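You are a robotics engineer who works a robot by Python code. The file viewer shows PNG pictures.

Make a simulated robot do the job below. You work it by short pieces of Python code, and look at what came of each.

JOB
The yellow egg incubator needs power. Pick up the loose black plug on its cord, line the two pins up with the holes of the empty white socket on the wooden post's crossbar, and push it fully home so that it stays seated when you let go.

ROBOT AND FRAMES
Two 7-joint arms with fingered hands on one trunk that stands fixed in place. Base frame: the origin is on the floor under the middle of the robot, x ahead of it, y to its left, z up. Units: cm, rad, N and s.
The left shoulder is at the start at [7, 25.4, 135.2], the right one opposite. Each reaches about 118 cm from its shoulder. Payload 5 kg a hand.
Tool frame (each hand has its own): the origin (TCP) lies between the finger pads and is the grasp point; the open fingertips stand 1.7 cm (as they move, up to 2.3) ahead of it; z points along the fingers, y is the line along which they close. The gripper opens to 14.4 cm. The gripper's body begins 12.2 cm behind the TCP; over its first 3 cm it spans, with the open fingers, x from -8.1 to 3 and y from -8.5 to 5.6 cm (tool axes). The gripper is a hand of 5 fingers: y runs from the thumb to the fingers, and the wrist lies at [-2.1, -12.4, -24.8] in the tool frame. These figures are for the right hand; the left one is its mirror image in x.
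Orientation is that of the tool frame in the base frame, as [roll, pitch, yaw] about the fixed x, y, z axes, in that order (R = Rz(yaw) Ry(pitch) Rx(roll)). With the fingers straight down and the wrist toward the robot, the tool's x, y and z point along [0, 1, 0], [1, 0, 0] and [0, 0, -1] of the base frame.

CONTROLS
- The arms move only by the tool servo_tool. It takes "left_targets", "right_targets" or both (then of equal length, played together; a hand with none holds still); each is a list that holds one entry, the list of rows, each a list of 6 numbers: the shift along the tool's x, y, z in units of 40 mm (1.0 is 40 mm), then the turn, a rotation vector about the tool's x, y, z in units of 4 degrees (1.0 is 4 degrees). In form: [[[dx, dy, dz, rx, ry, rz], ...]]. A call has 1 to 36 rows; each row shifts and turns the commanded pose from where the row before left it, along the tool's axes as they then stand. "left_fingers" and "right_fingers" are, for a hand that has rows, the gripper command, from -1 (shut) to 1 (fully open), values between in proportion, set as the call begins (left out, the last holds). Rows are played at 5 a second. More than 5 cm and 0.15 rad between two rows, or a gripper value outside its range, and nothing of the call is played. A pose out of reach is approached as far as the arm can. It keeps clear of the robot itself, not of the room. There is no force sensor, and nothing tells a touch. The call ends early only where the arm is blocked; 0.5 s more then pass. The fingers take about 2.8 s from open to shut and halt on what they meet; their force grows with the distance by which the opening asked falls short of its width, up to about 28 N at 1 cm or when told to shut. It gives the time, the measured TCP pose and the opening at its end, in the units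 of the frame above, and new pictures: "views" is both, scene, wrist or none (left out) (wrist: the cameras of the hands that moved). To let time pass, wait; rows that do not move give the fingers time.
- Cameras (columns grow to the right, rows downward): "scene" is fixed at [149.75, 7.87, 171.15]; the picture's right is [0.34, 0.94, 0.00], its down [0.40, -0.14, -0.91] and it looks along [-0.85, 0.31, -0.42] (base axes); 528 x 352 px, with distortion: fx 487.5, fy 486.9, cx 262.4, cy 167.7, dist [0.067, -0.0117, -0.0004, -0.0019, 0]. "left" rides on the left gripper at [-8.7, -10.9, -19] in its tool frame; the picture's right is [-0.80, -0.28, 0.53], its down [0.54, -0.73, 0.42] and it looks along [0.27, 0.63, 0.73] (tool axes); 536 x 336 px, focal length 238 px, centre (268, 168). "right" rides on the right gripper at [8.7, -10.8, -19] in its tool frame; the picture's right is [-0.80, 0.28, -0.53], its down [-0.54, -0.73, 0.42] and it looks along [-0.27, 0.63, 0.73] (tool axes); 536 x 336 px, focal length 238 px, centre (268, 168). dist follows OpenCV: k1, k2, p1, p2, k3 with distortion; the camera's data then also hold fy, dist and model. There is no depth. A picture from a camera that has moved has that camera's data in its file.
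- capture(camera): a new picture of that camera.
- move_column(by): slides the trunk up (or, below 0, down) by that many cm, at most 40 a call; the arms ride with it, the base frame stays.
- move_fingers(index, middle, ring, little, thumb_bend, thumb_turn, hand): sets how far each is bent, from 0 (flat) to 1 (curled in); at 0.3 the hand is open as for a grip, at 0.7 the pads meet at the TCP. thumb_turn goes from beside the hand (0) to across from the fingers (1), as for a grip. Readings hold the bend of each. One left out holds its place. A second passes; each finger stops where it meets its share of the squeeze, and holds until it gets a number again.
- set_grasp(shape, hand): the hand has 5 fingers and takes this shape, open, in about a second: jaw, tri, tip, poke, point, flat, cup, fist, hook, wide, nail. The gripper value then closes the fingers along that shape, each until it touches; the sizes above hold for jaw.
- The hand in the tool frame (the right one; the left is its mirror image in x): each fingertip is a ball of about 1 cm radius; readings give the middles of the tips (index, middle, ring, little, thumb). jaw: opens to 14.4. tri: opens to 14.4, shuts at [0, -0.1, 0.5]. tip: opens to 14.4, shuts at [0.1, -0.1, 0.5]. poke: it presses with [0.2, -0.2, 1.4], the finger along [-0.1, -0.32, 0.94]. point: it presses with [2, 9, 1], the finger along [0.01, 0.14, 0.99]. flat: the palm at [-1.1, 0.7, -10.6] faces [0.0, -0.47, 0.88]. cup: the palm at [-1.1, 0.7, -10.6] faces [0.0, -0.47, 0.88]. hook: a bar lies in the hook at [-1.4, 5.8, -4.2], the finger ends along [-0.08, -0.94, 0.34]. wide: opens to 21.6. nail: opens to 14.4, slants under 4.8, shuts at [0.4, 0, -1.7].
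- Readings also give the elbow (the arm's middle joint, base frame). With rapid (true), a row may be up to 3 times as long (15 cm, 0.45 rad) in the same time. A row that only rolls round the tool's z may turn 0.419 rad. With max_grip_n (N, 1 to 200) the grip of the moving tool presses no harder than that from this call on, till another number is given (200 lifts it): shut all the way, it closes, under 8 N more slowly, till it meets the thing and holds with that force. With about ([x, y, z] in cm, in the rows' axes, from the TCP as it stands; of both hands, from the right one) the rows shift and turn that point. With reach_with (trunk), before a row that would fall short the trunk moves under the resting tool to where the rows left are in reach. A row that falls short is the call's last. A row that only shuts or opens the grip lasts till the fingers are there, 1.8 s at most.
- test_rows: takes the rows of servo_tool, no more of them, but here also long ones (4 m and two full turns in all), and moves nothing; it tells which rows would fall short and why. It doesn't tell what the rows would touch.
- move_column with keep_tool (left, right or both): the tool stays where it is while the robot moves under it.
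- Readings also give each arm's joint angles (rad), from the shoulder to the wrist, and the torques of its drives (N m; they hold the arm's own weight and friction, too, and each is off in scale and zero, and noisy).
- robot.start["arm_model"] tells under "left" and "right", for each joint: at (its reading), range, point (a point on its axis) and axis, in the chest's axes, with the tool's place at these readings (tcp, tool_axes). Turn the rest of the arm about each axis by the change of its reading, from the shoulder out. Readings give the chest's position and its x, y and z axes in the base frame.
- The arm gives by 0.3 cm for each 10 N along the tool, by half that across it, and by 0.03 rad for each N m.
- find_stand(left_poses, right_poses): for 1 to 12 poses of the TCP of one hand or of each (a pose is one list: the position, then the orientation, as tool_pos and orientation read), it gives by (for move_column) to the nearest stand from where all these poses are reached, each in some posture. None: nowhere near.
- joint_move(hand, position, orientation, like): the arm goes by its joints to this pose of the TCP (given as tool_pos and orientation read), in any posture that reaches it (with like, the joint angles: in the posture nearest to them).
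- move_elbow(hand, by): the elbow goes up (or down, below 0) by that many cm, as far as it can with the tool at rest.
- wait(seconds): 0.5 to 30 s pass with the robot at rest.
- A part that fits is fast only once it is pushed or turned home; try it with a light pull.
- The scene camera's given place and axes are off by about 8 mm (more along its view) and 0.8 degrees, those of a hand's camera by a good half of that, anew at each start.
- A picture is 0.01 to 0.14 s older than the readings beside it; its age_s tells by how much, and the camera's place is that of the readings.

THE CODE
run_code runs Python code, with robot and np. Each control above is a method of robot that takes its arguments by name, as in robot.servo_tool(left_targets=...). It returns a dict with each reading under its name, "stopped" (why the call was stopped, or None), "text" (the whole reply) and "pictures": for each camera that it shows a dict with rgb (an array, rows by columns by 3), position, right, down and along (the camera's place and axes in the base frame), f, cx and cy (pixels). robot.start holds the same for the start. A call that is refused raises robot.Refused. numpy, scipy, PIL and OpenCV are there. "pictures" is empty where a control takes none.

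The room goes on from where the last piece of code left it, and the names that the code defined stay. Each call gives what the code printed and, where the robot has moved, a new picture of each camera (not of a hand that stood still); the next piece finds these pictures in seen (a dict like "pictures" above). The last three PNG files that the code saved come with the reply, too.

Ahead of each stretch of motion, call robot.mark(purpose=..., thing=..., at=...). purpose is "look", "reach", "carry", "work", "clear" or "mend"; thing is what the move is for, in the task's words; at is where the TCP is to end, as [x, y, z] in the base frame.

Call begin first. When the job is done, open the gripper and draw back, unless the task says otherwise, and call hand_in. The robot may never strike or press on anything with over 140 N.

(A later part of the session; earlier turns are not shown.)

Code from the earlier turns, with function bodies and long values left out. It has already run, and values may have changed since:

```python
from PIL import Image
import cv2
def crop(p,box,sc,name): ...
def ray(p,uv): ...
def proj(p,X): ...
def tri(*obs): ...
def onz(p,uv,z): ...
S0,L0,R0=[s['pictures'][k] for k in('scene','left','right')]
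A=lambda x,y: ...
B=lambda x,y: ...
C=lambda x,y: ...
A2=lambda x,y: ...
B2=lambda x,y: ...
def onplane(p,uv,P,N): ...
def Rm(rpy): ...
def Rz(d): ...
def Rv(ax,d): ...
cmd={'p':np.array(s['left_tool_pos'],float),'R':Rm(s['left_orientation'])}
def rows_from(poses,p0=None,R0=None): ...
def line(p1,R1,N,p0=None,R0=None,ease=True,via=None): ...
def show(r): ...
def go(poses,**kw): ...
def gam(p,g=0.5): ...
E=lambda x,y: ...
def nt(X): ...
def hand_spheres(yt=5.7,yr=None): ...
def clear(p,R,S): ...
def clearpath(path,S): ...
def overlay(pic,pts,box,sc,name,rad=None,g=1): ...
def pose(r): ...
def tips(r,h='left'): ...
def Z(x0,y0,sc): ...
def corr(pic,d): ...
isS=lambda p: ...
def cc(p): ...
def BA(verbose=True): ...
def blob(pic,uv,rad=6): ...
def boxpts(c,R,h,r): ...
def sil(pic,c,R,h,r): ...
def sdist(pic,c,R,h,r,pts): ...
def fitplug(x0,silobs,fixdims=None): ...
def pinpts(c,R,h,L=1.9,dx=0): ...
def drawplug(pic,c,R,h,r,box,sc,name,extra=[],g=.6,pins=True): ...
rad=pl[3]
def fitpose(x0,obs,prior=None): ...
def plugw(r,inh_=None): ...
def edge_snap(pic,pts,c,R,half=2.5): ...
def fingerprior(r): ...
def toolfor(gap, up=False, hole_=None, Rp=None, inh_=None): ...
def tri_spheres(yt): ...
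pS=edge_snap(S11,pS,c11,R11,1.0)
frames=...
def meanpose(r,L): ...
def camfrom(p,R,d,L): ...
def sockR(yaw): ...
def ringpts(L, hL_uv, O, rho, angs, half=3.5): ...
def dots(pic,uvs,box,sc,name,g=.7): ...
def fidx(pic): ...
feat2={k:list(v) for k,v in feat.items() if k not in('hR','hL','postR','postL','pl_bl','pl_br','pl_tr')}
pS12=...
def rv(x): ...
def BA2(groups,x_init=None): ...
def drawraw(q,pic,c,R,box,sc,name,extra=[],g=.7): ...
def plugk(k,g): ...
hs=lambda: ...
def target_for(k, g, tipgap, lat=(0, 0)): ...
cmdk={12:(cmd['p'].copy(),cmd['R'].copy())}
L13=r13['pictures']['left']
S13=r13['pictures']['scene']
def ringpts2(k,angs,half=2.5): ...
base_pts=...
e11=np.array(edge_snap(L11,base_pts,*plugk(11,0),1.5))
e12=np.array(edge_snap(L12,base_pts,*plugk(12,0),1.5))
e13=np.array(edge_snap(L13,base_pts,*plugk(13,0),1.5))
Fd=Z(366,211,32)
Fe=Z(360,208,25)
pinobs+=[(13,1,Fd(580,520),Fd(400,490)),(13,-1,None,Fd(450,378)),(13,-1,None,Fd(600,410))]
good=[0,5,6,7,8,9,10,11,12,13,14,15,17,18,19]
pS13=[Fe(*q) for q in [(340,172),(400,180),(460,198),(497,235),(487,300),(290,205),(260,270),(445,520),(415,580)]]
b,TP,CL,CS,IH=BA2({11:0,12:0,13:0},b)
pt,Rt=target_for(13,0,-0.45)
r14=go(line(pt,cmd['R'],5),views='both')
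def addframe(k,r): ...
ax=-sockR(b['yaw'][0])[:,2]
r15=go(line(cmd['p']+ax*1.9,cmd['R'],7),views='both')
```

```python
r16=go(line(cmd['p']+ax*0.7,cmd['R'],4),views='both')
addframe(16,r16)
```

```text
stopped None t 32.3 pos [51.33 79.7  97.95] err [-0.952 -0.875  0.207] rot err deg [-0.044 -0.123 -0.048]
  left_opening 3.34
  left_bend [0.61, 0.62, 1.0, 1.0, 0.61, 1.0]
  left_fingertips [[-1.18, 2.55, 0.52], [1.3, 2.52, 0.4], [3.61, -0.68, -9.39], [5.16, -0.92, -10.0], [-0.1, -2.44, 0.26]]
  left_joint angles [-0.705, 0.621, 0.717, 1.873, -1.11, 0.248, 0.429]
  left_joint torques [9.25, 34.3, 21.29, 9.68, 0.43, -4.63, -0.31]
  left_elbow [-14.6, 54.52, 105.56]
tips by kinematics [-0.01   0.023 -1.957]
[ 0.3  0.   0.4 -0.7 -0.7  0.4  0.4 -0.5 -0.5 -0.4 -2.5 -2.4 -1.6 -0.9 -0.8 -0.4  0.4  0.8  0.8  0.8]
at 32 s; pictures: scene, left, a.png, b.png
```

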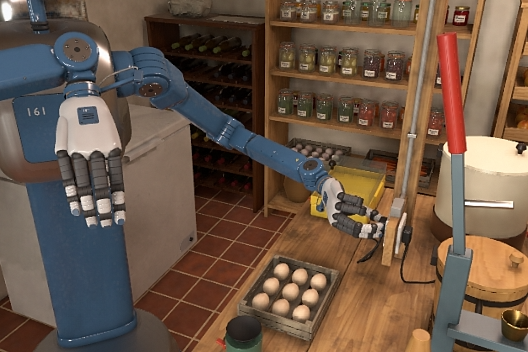

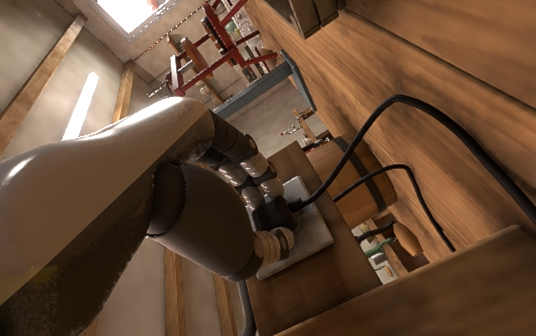

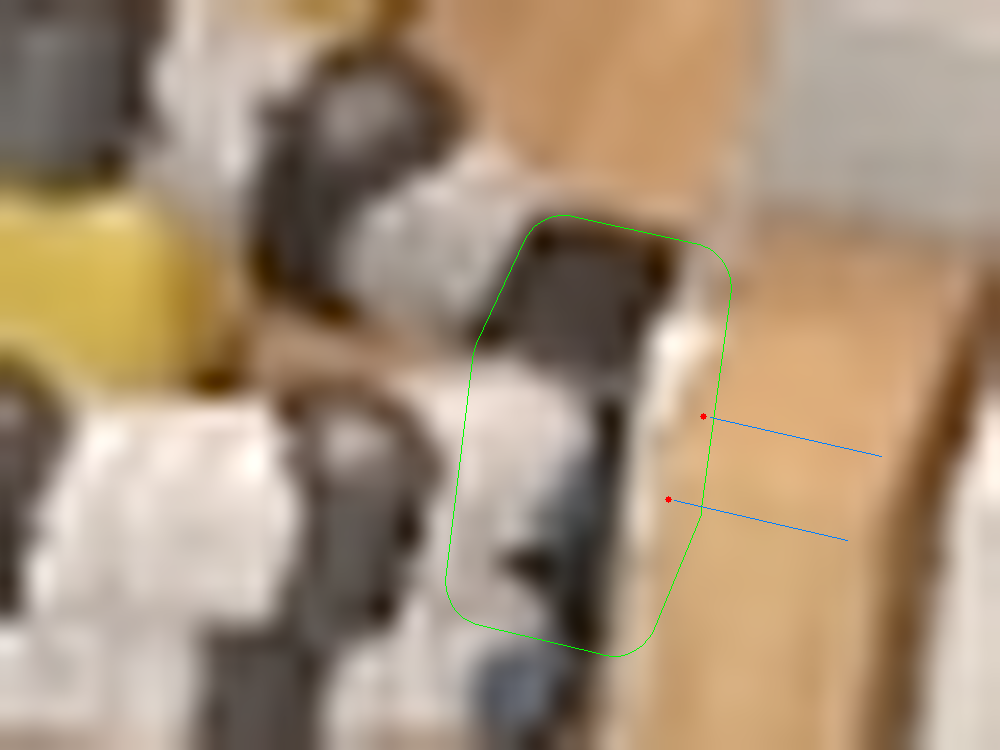

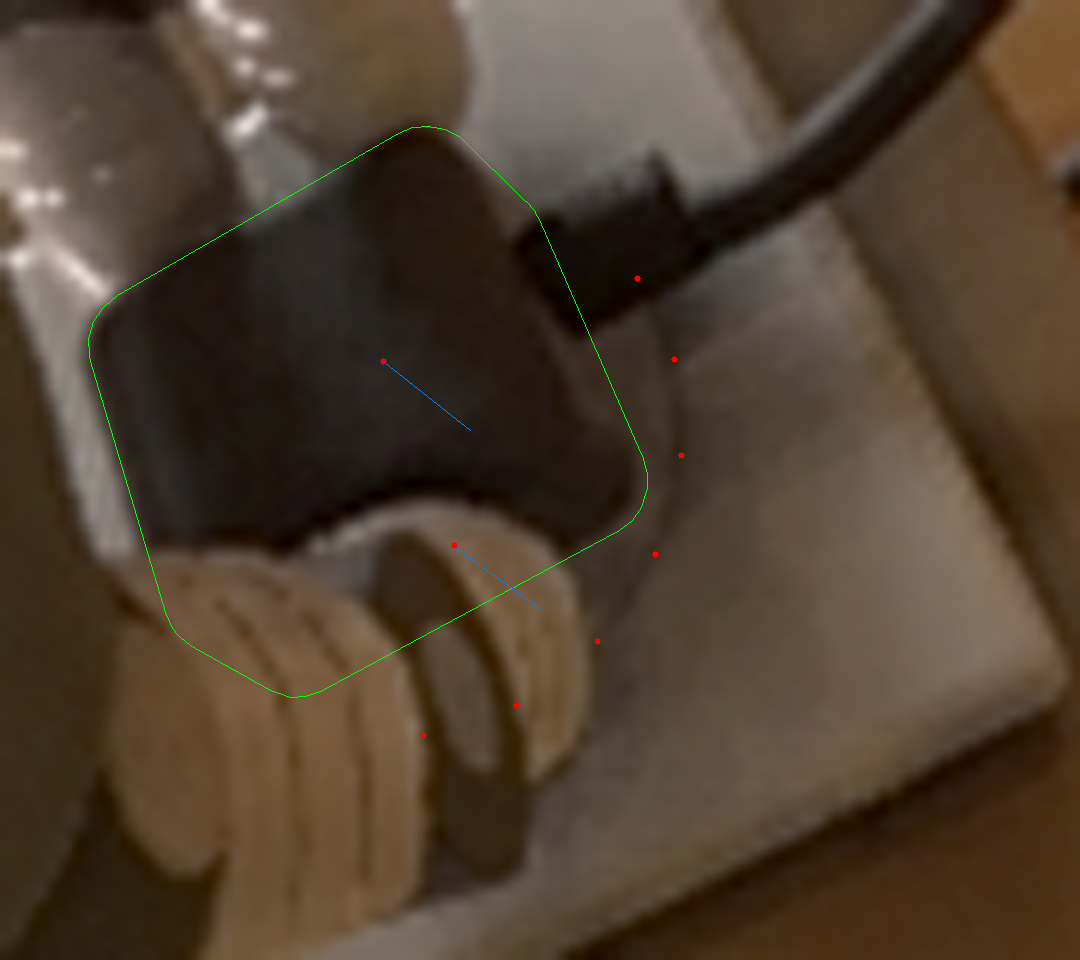

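```python
r17=go(line(cmd['p']+ax*0.45,cmd['R'],3),views='both')
addframe(17,r17)
def shift(La,Lb,box):
    ga=La['rgb'].astype(np.float32).mean(2);gb=Lb['rgb'].astype(np.float32).mean(2)
    m=np.zeros(ga.shape,np.uint8);m[box[1]:box[3],box[0]:box[2]]=1
    W=np.eye(2,3,dtype=np.float32)
    try:
        _,W=cv2.findTransformECC(ga[box[1]:box[3],box[0]:box[2]].copy(),gb,np.array([[1,0,box[0]],[0,1,box[1]]],np.float32),cv2.MOTION_TRANSLATION,(3,100,1e-5),None,1)
        return W[:,2]-box[:2]
    except Exception as e: return None
for a_,b_ in((14,15),(15,16),(16,17)):
    print(a_,b_,'plate corner',shift(frames[a_][1],frames[b_][1],(305,215,345,262)),'plug',shift(frames[a_][1],frames[b_][1],(250,207,262,228)),'relief',shift(frames[a_][1],frames[b_][1],(292,196,306,206)))
```

```text
stopped None t 33.1 pos [51.44 79.71 97.88] err [-1.161 -1.183  0.137] rot err deg [-0.027 -0.05   0.064]
  left_opening 3.39
  left_bend [0.62, 0.63, 1.0, 1.0, 0.61, 1.0]
  left_fingertips [[-1.18, 2.55, 0.52], [1.3, 2.52, 0.4], [3.61, -0.68, -9.39], [5.16, -0.92, -10.0], [-0.1, -2.44, 0.26]]
  left_joint angles [-0.7, 0.625, 0.712, 1.868, -1.11, 0.246, 0.428]
  left_joint torques [11.62, 35.68, 21.44, 7.49, 0.2, -5.0, -0.19]
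  left_elbow [-14.43, 54.54, 105.69]
tips by kinematics [ 0.077  0.059 -1.976]
[ 0.3  0.3  0.6 -0.6 -0.4  0.4 -0.1 -0.7 -0.6 -0.8 -0.8  2.6 -2.3 -1.1 -0.9 -0.3  1.   1.   1.3  1.2]
14 15 plate corner [-2.807 -2.533] plug [-0.353  0.129] relief [-0.242 -0.084]
15 16 plate corner [-1.102 -1.396] plug [-0.234 -0.261] relief [-0.299 -0.329]
16 17 plate corner [-0.25   0.422] plug [-0.274  0.094] relief [-0.13   0.245]
at 33 s; pictures: scene, a.png, b.png
```

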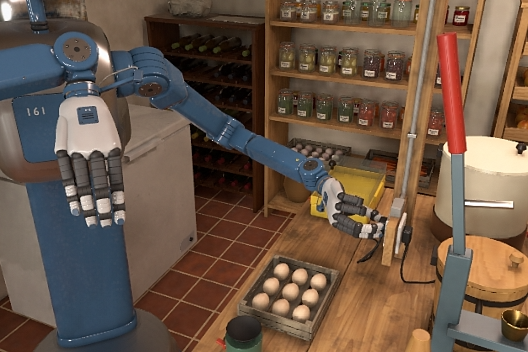

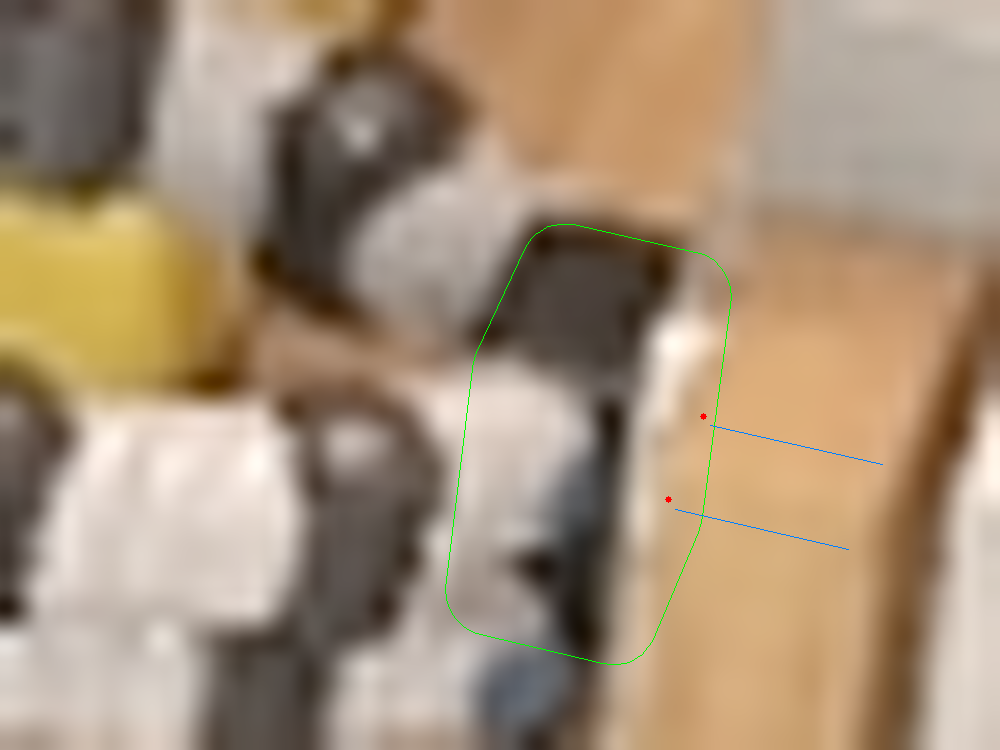

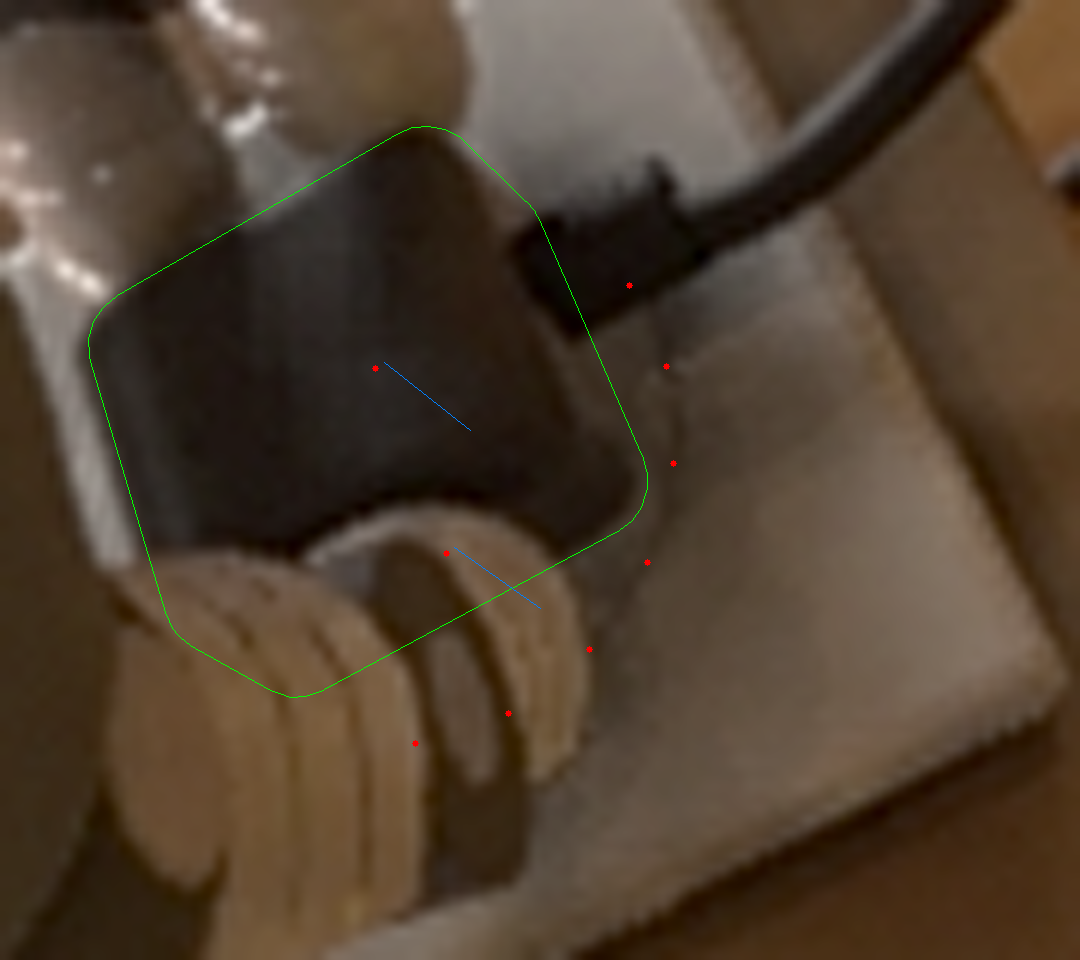

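```python
p_rel=cmd['p']-ax*1.35
p_out=p_rel-ax*8+[0,0,4]
robot.mark(purpose='clear',thing='black plug seated in the white socket',at=[float(x) for x in p_out])
r18=go(line(p_rel,cmd['R'],3))
r19=go([(cmd['p'],cmd['R'])],left_fingers=-0.1)
path=line(p_out,cmd['R'],8,via=p_rel-ax*6)
print(clearpath(path,tri_spheres(4.3)))
r20=go(path,views='both')
L20=r20['pictures']['left'];S20=r20['pictures']['scene']
TP[20]=meanpose(r20,L20);CL[20]=camfrom(*TP[20],b['L'],L20)
Rs_=sockR(b['yaw'][0]);cseat=b['O']+Rs_[:,2]*b['dims'][2]
drawraw(CS,S20,cseat,Rs_,(360,208,400,238),25,'a.png')
u_,v_=proj(CL[20],cseat)[0].astype(int);print(u_,v_)
drawraw(CL[20],L20,cseat,Rs_,(u_-40,v_-40,u_+40,v_+40),12,'b.png')
crop(gam(L20,.8),(0,0,536,336),3,'c.png')
```

```text
stopped None t 33.8 pos [51.33 79.67 97.95] err [-0.315 -0.27   0.207] rot err deg [ 0.022 -0.089  0.178]
  left_opening 3.32
  left_bend [0.62, 0.62, 1.0, 1.0, 0.61, 1.0]
  left_fingertips [[-1.18, 2.55, 0.52], [1.3, 2.52, 0.4], [3.61, -0.68, -9.39], [5.16, -0.92, -10.0], [-0.1, -2.44, 0.26]]
  left_joint angles [-0.712, 0.62, 0.717, 1.881, -1.11, 0.237, 0.429]
  left_joint torques [5.01, 28.88, 16.69, 13.05, 0.63, -1.96, 0.1]
  left_elbow [-14.99, 54.6, 105.73]
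stopped None t 35.6 pos [51.5  79.96 97.89] err [-0.145  0.02   0.147] rot err deg [ 0.064 -0.261  0.18 ]
  left_opening 6.51
  left_bend [0.52, 0.52, 0.96, 0.96, 0.52, 1.0]
  left_fingertips [[-1.23, 4.33, 0.54], [1.23, 4.3, 0.57], [3.53, -0.96, -8.03], [5.22, -1.17, -8.81], [-0.07, -4.27, 0.47]]
  left_joint angles [-0.703, 0.62, 0.717, 1.874, -1.108, 0.243, 0.426]
  left_joint torques [2.41, 23.91, 15.92, 12.46, 0.62, -1.31, 0.41]
  left_elbow [-14.77, 54.41, 105.45]
{'incub': (5.7, 'wrist', 0), 'post': (3.9, 'thumb', 0), 'bar': (2.2, 'mid', 0), 'plate': (1.0, 'mid', 0), 'jbox': (4.6, 'mid', 0), 'table': (7.2, 'cam', 0), 'crate': (8.9, 'idx', 1)}
stopped None t 37.7 pos [ 45.75  74.27 101.85] err [-0.226 -0.025  0.107] rot err deg [-0.022 -0.177  0.182]
  left_opening 6.51
  left_bend [0.52, 0.52, 0.95, 0.96, 0.52, 1.0]
  left_fingertips [[-1.23, 4.33, 0.54], [1.23, 4.3, 0.57], [3.48, -0.96, -7.85], [5.22, -1.17, -8.81], [-0.07, -4.27, 0.47]]
  left_joint angles [-0.937, 0.583, 0.791, 2.103, -1.108, 0.127, 0.499]
  left_joint torques [-4.54, 18.0, 15.23, 11.06, 0.39, -1.31, 0.31]
  left_elbow [-21.73, 53.2, 111.11]
328 223
at 38 s; pictures: scene, left, a.png, b.png, c.png
```

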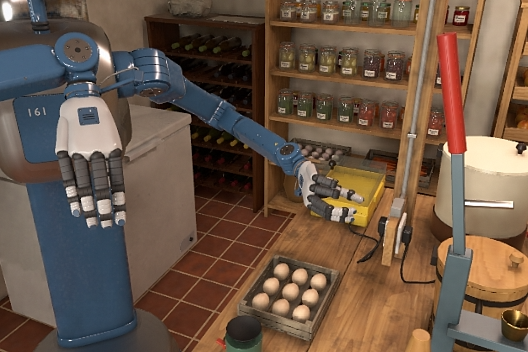

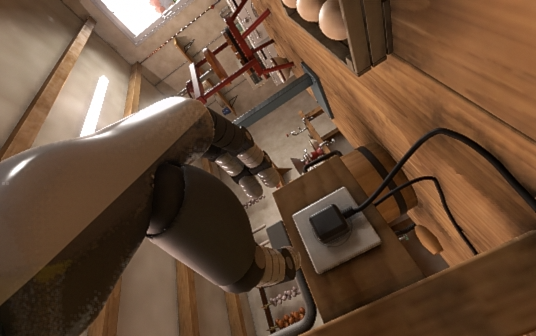

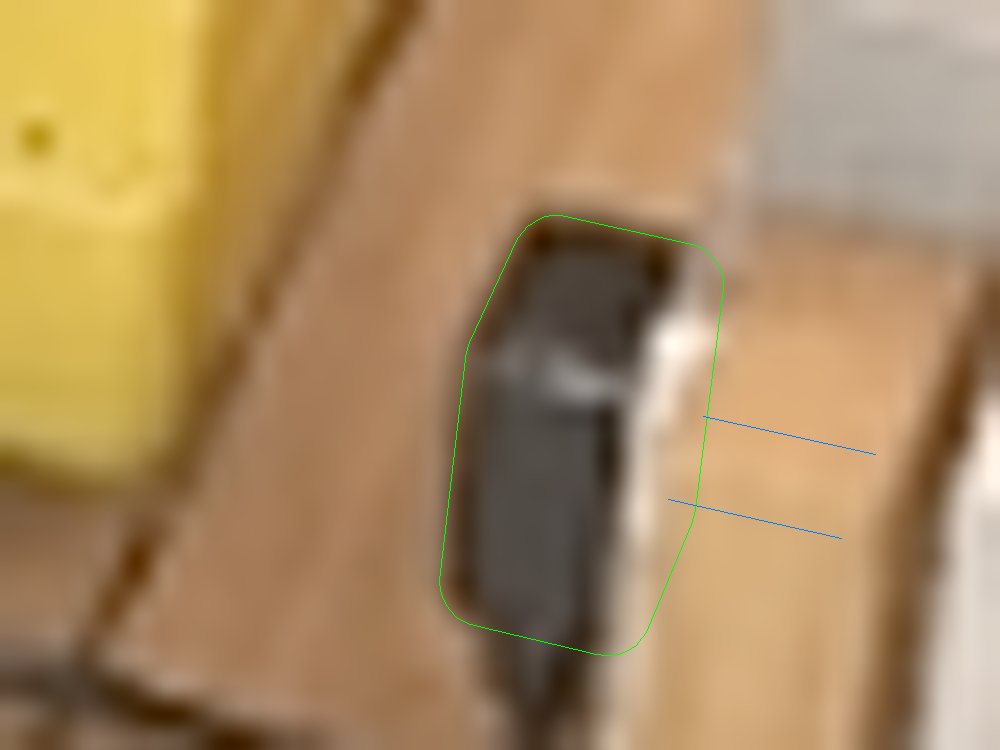

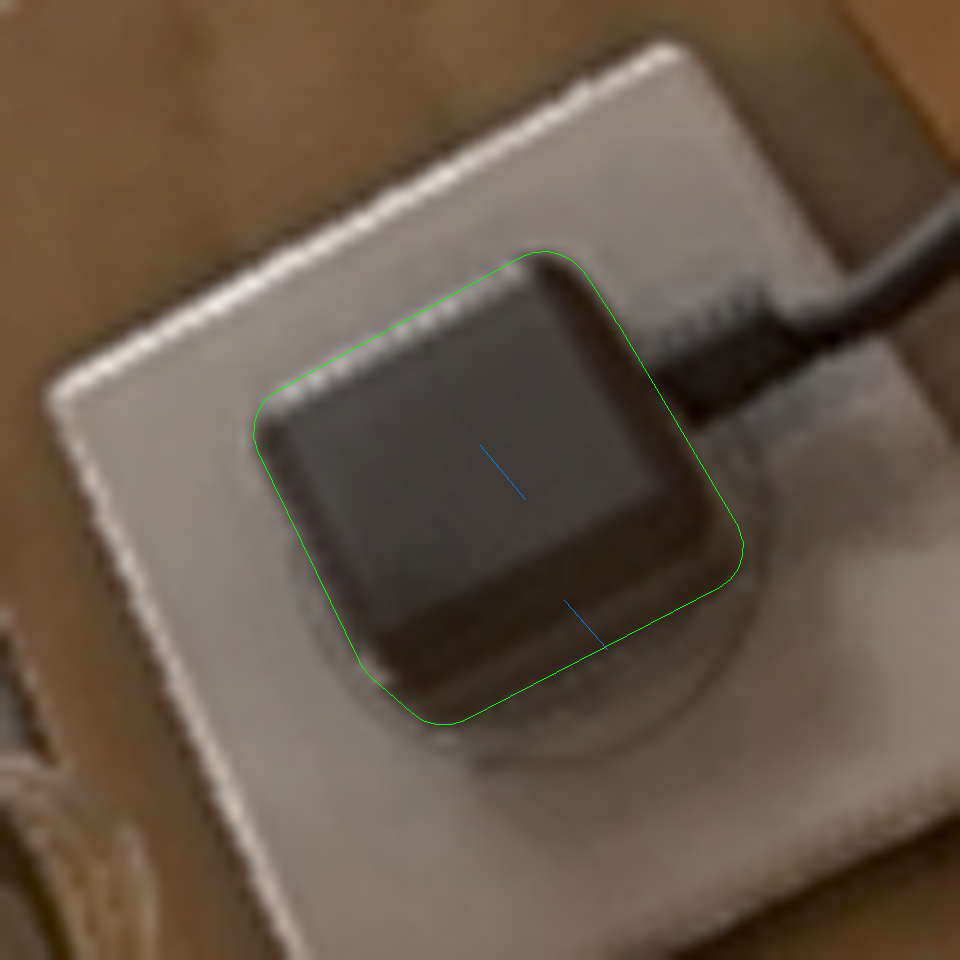

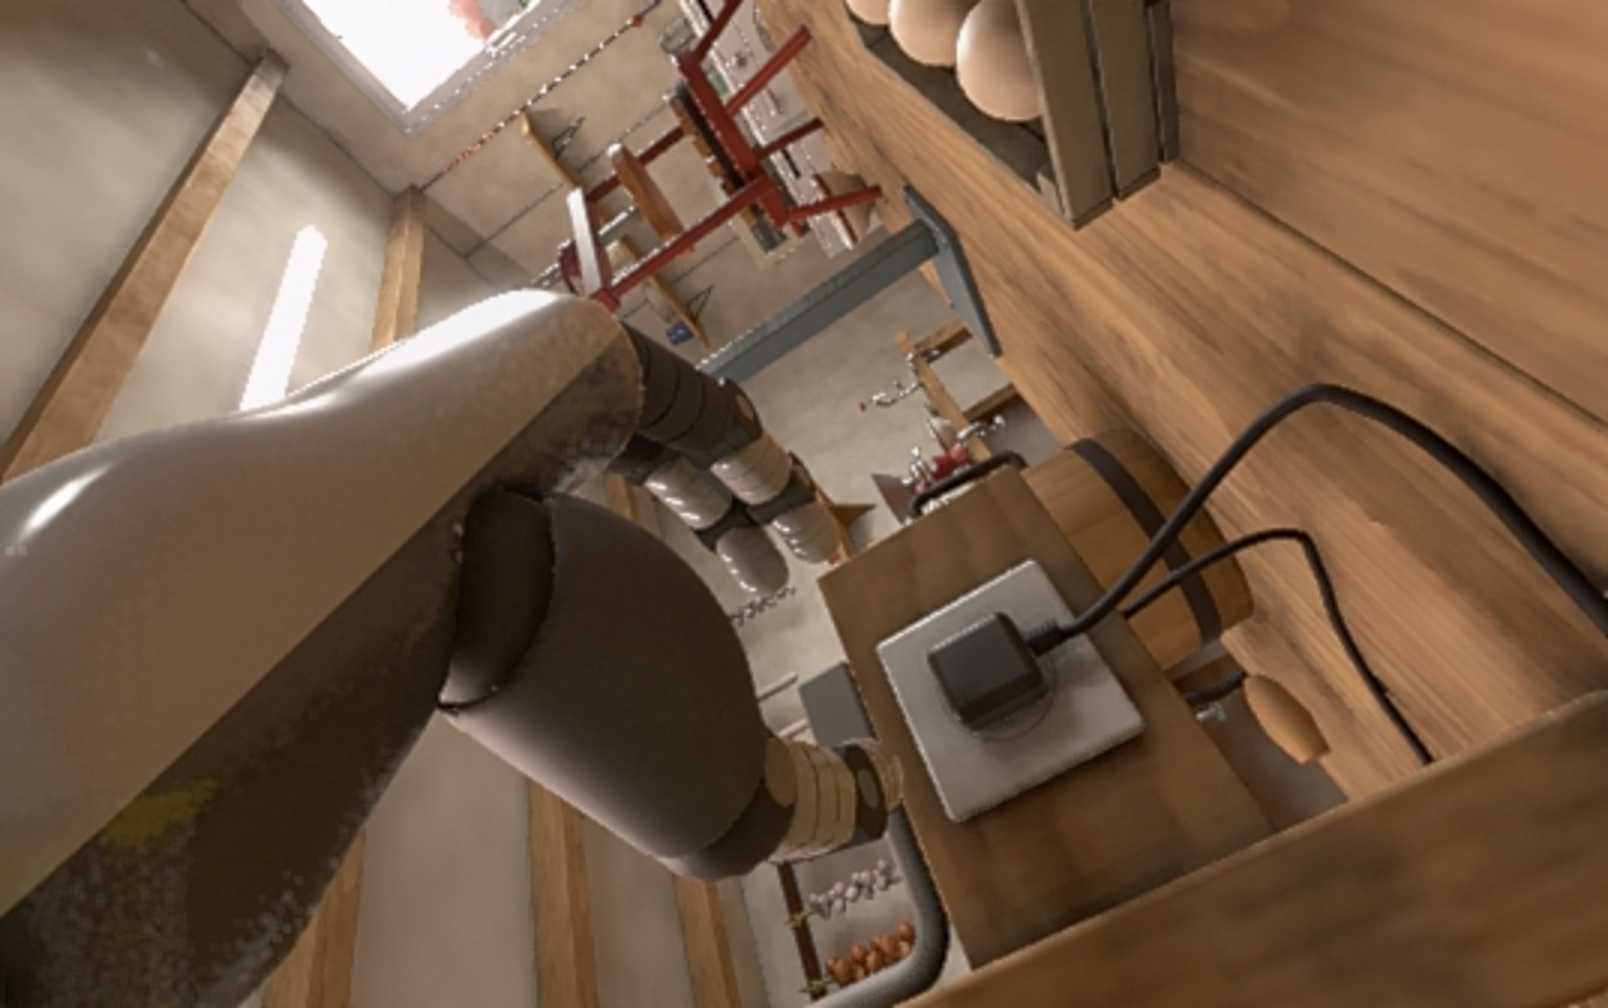

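```python
Sf=robot.capture(camera='scene')['pictures']['scene']
bx=(215,140,465,352)
im=np.concatenate([S0['rgb'][bx[1]:bx[3],bx[0]:bx[2]],Sf['rgb'][bx[1]:bx[3],bx[0]:bx[2]]],1)
Image.fromarray(im).resize((1500,636),Image.BICUBIC).save('a.png')
d=np.abs(S0['rgb'].astype(int)-Sf['rgb'].astype(int)).max(2);Image.fromarray(np.clip(d*3,0,255).astype(np.uint8)).resize((1056,704)).save('b.png')
print('plug shift since the press (px)',shift(frames[17][2],Sf,(381,214,389,222)))
```

```text
plug shift since the press (px) [ 0.022 -0.129]
at 38 s; pictures: a.png, b.png
```

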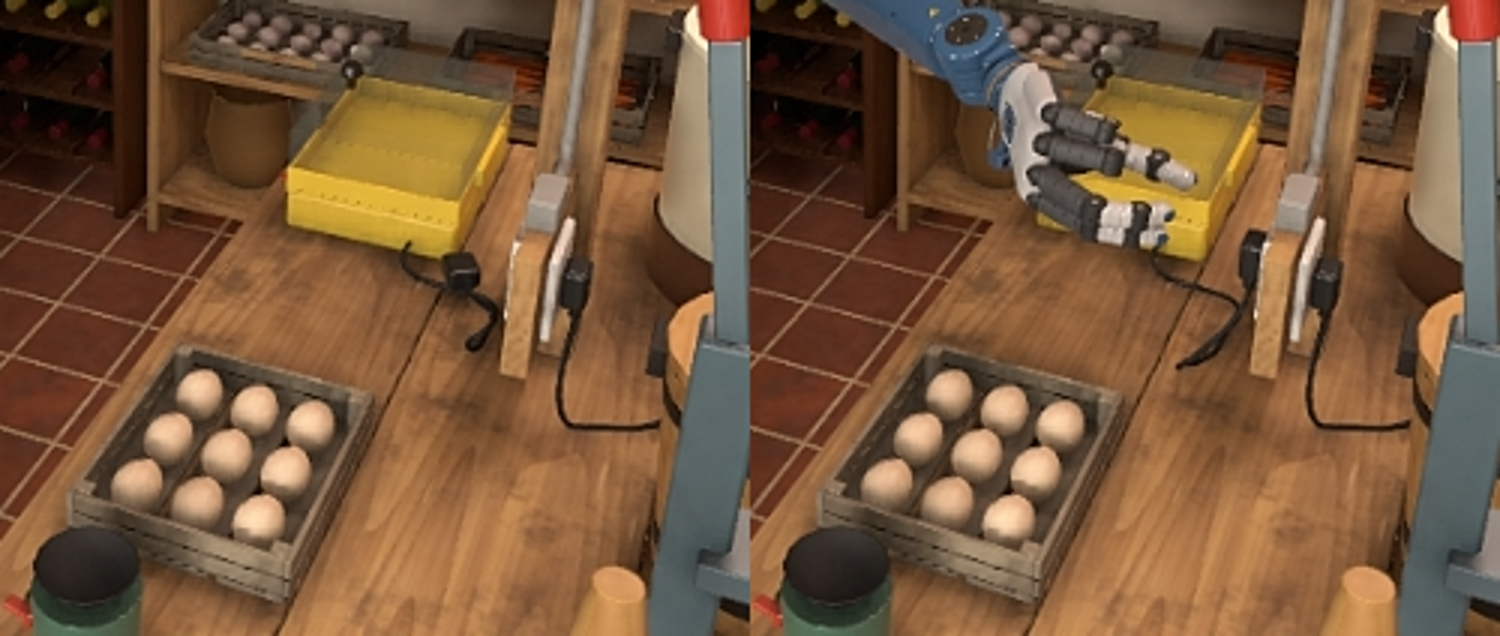

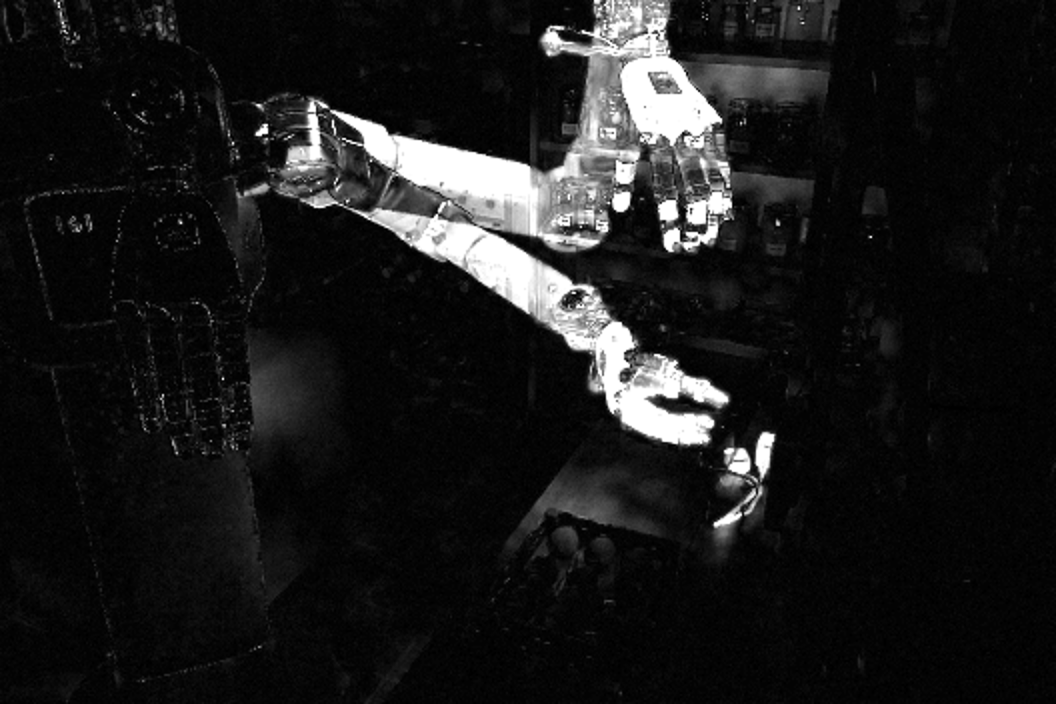

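Request:
hand_in()

```text
Handed in.
```

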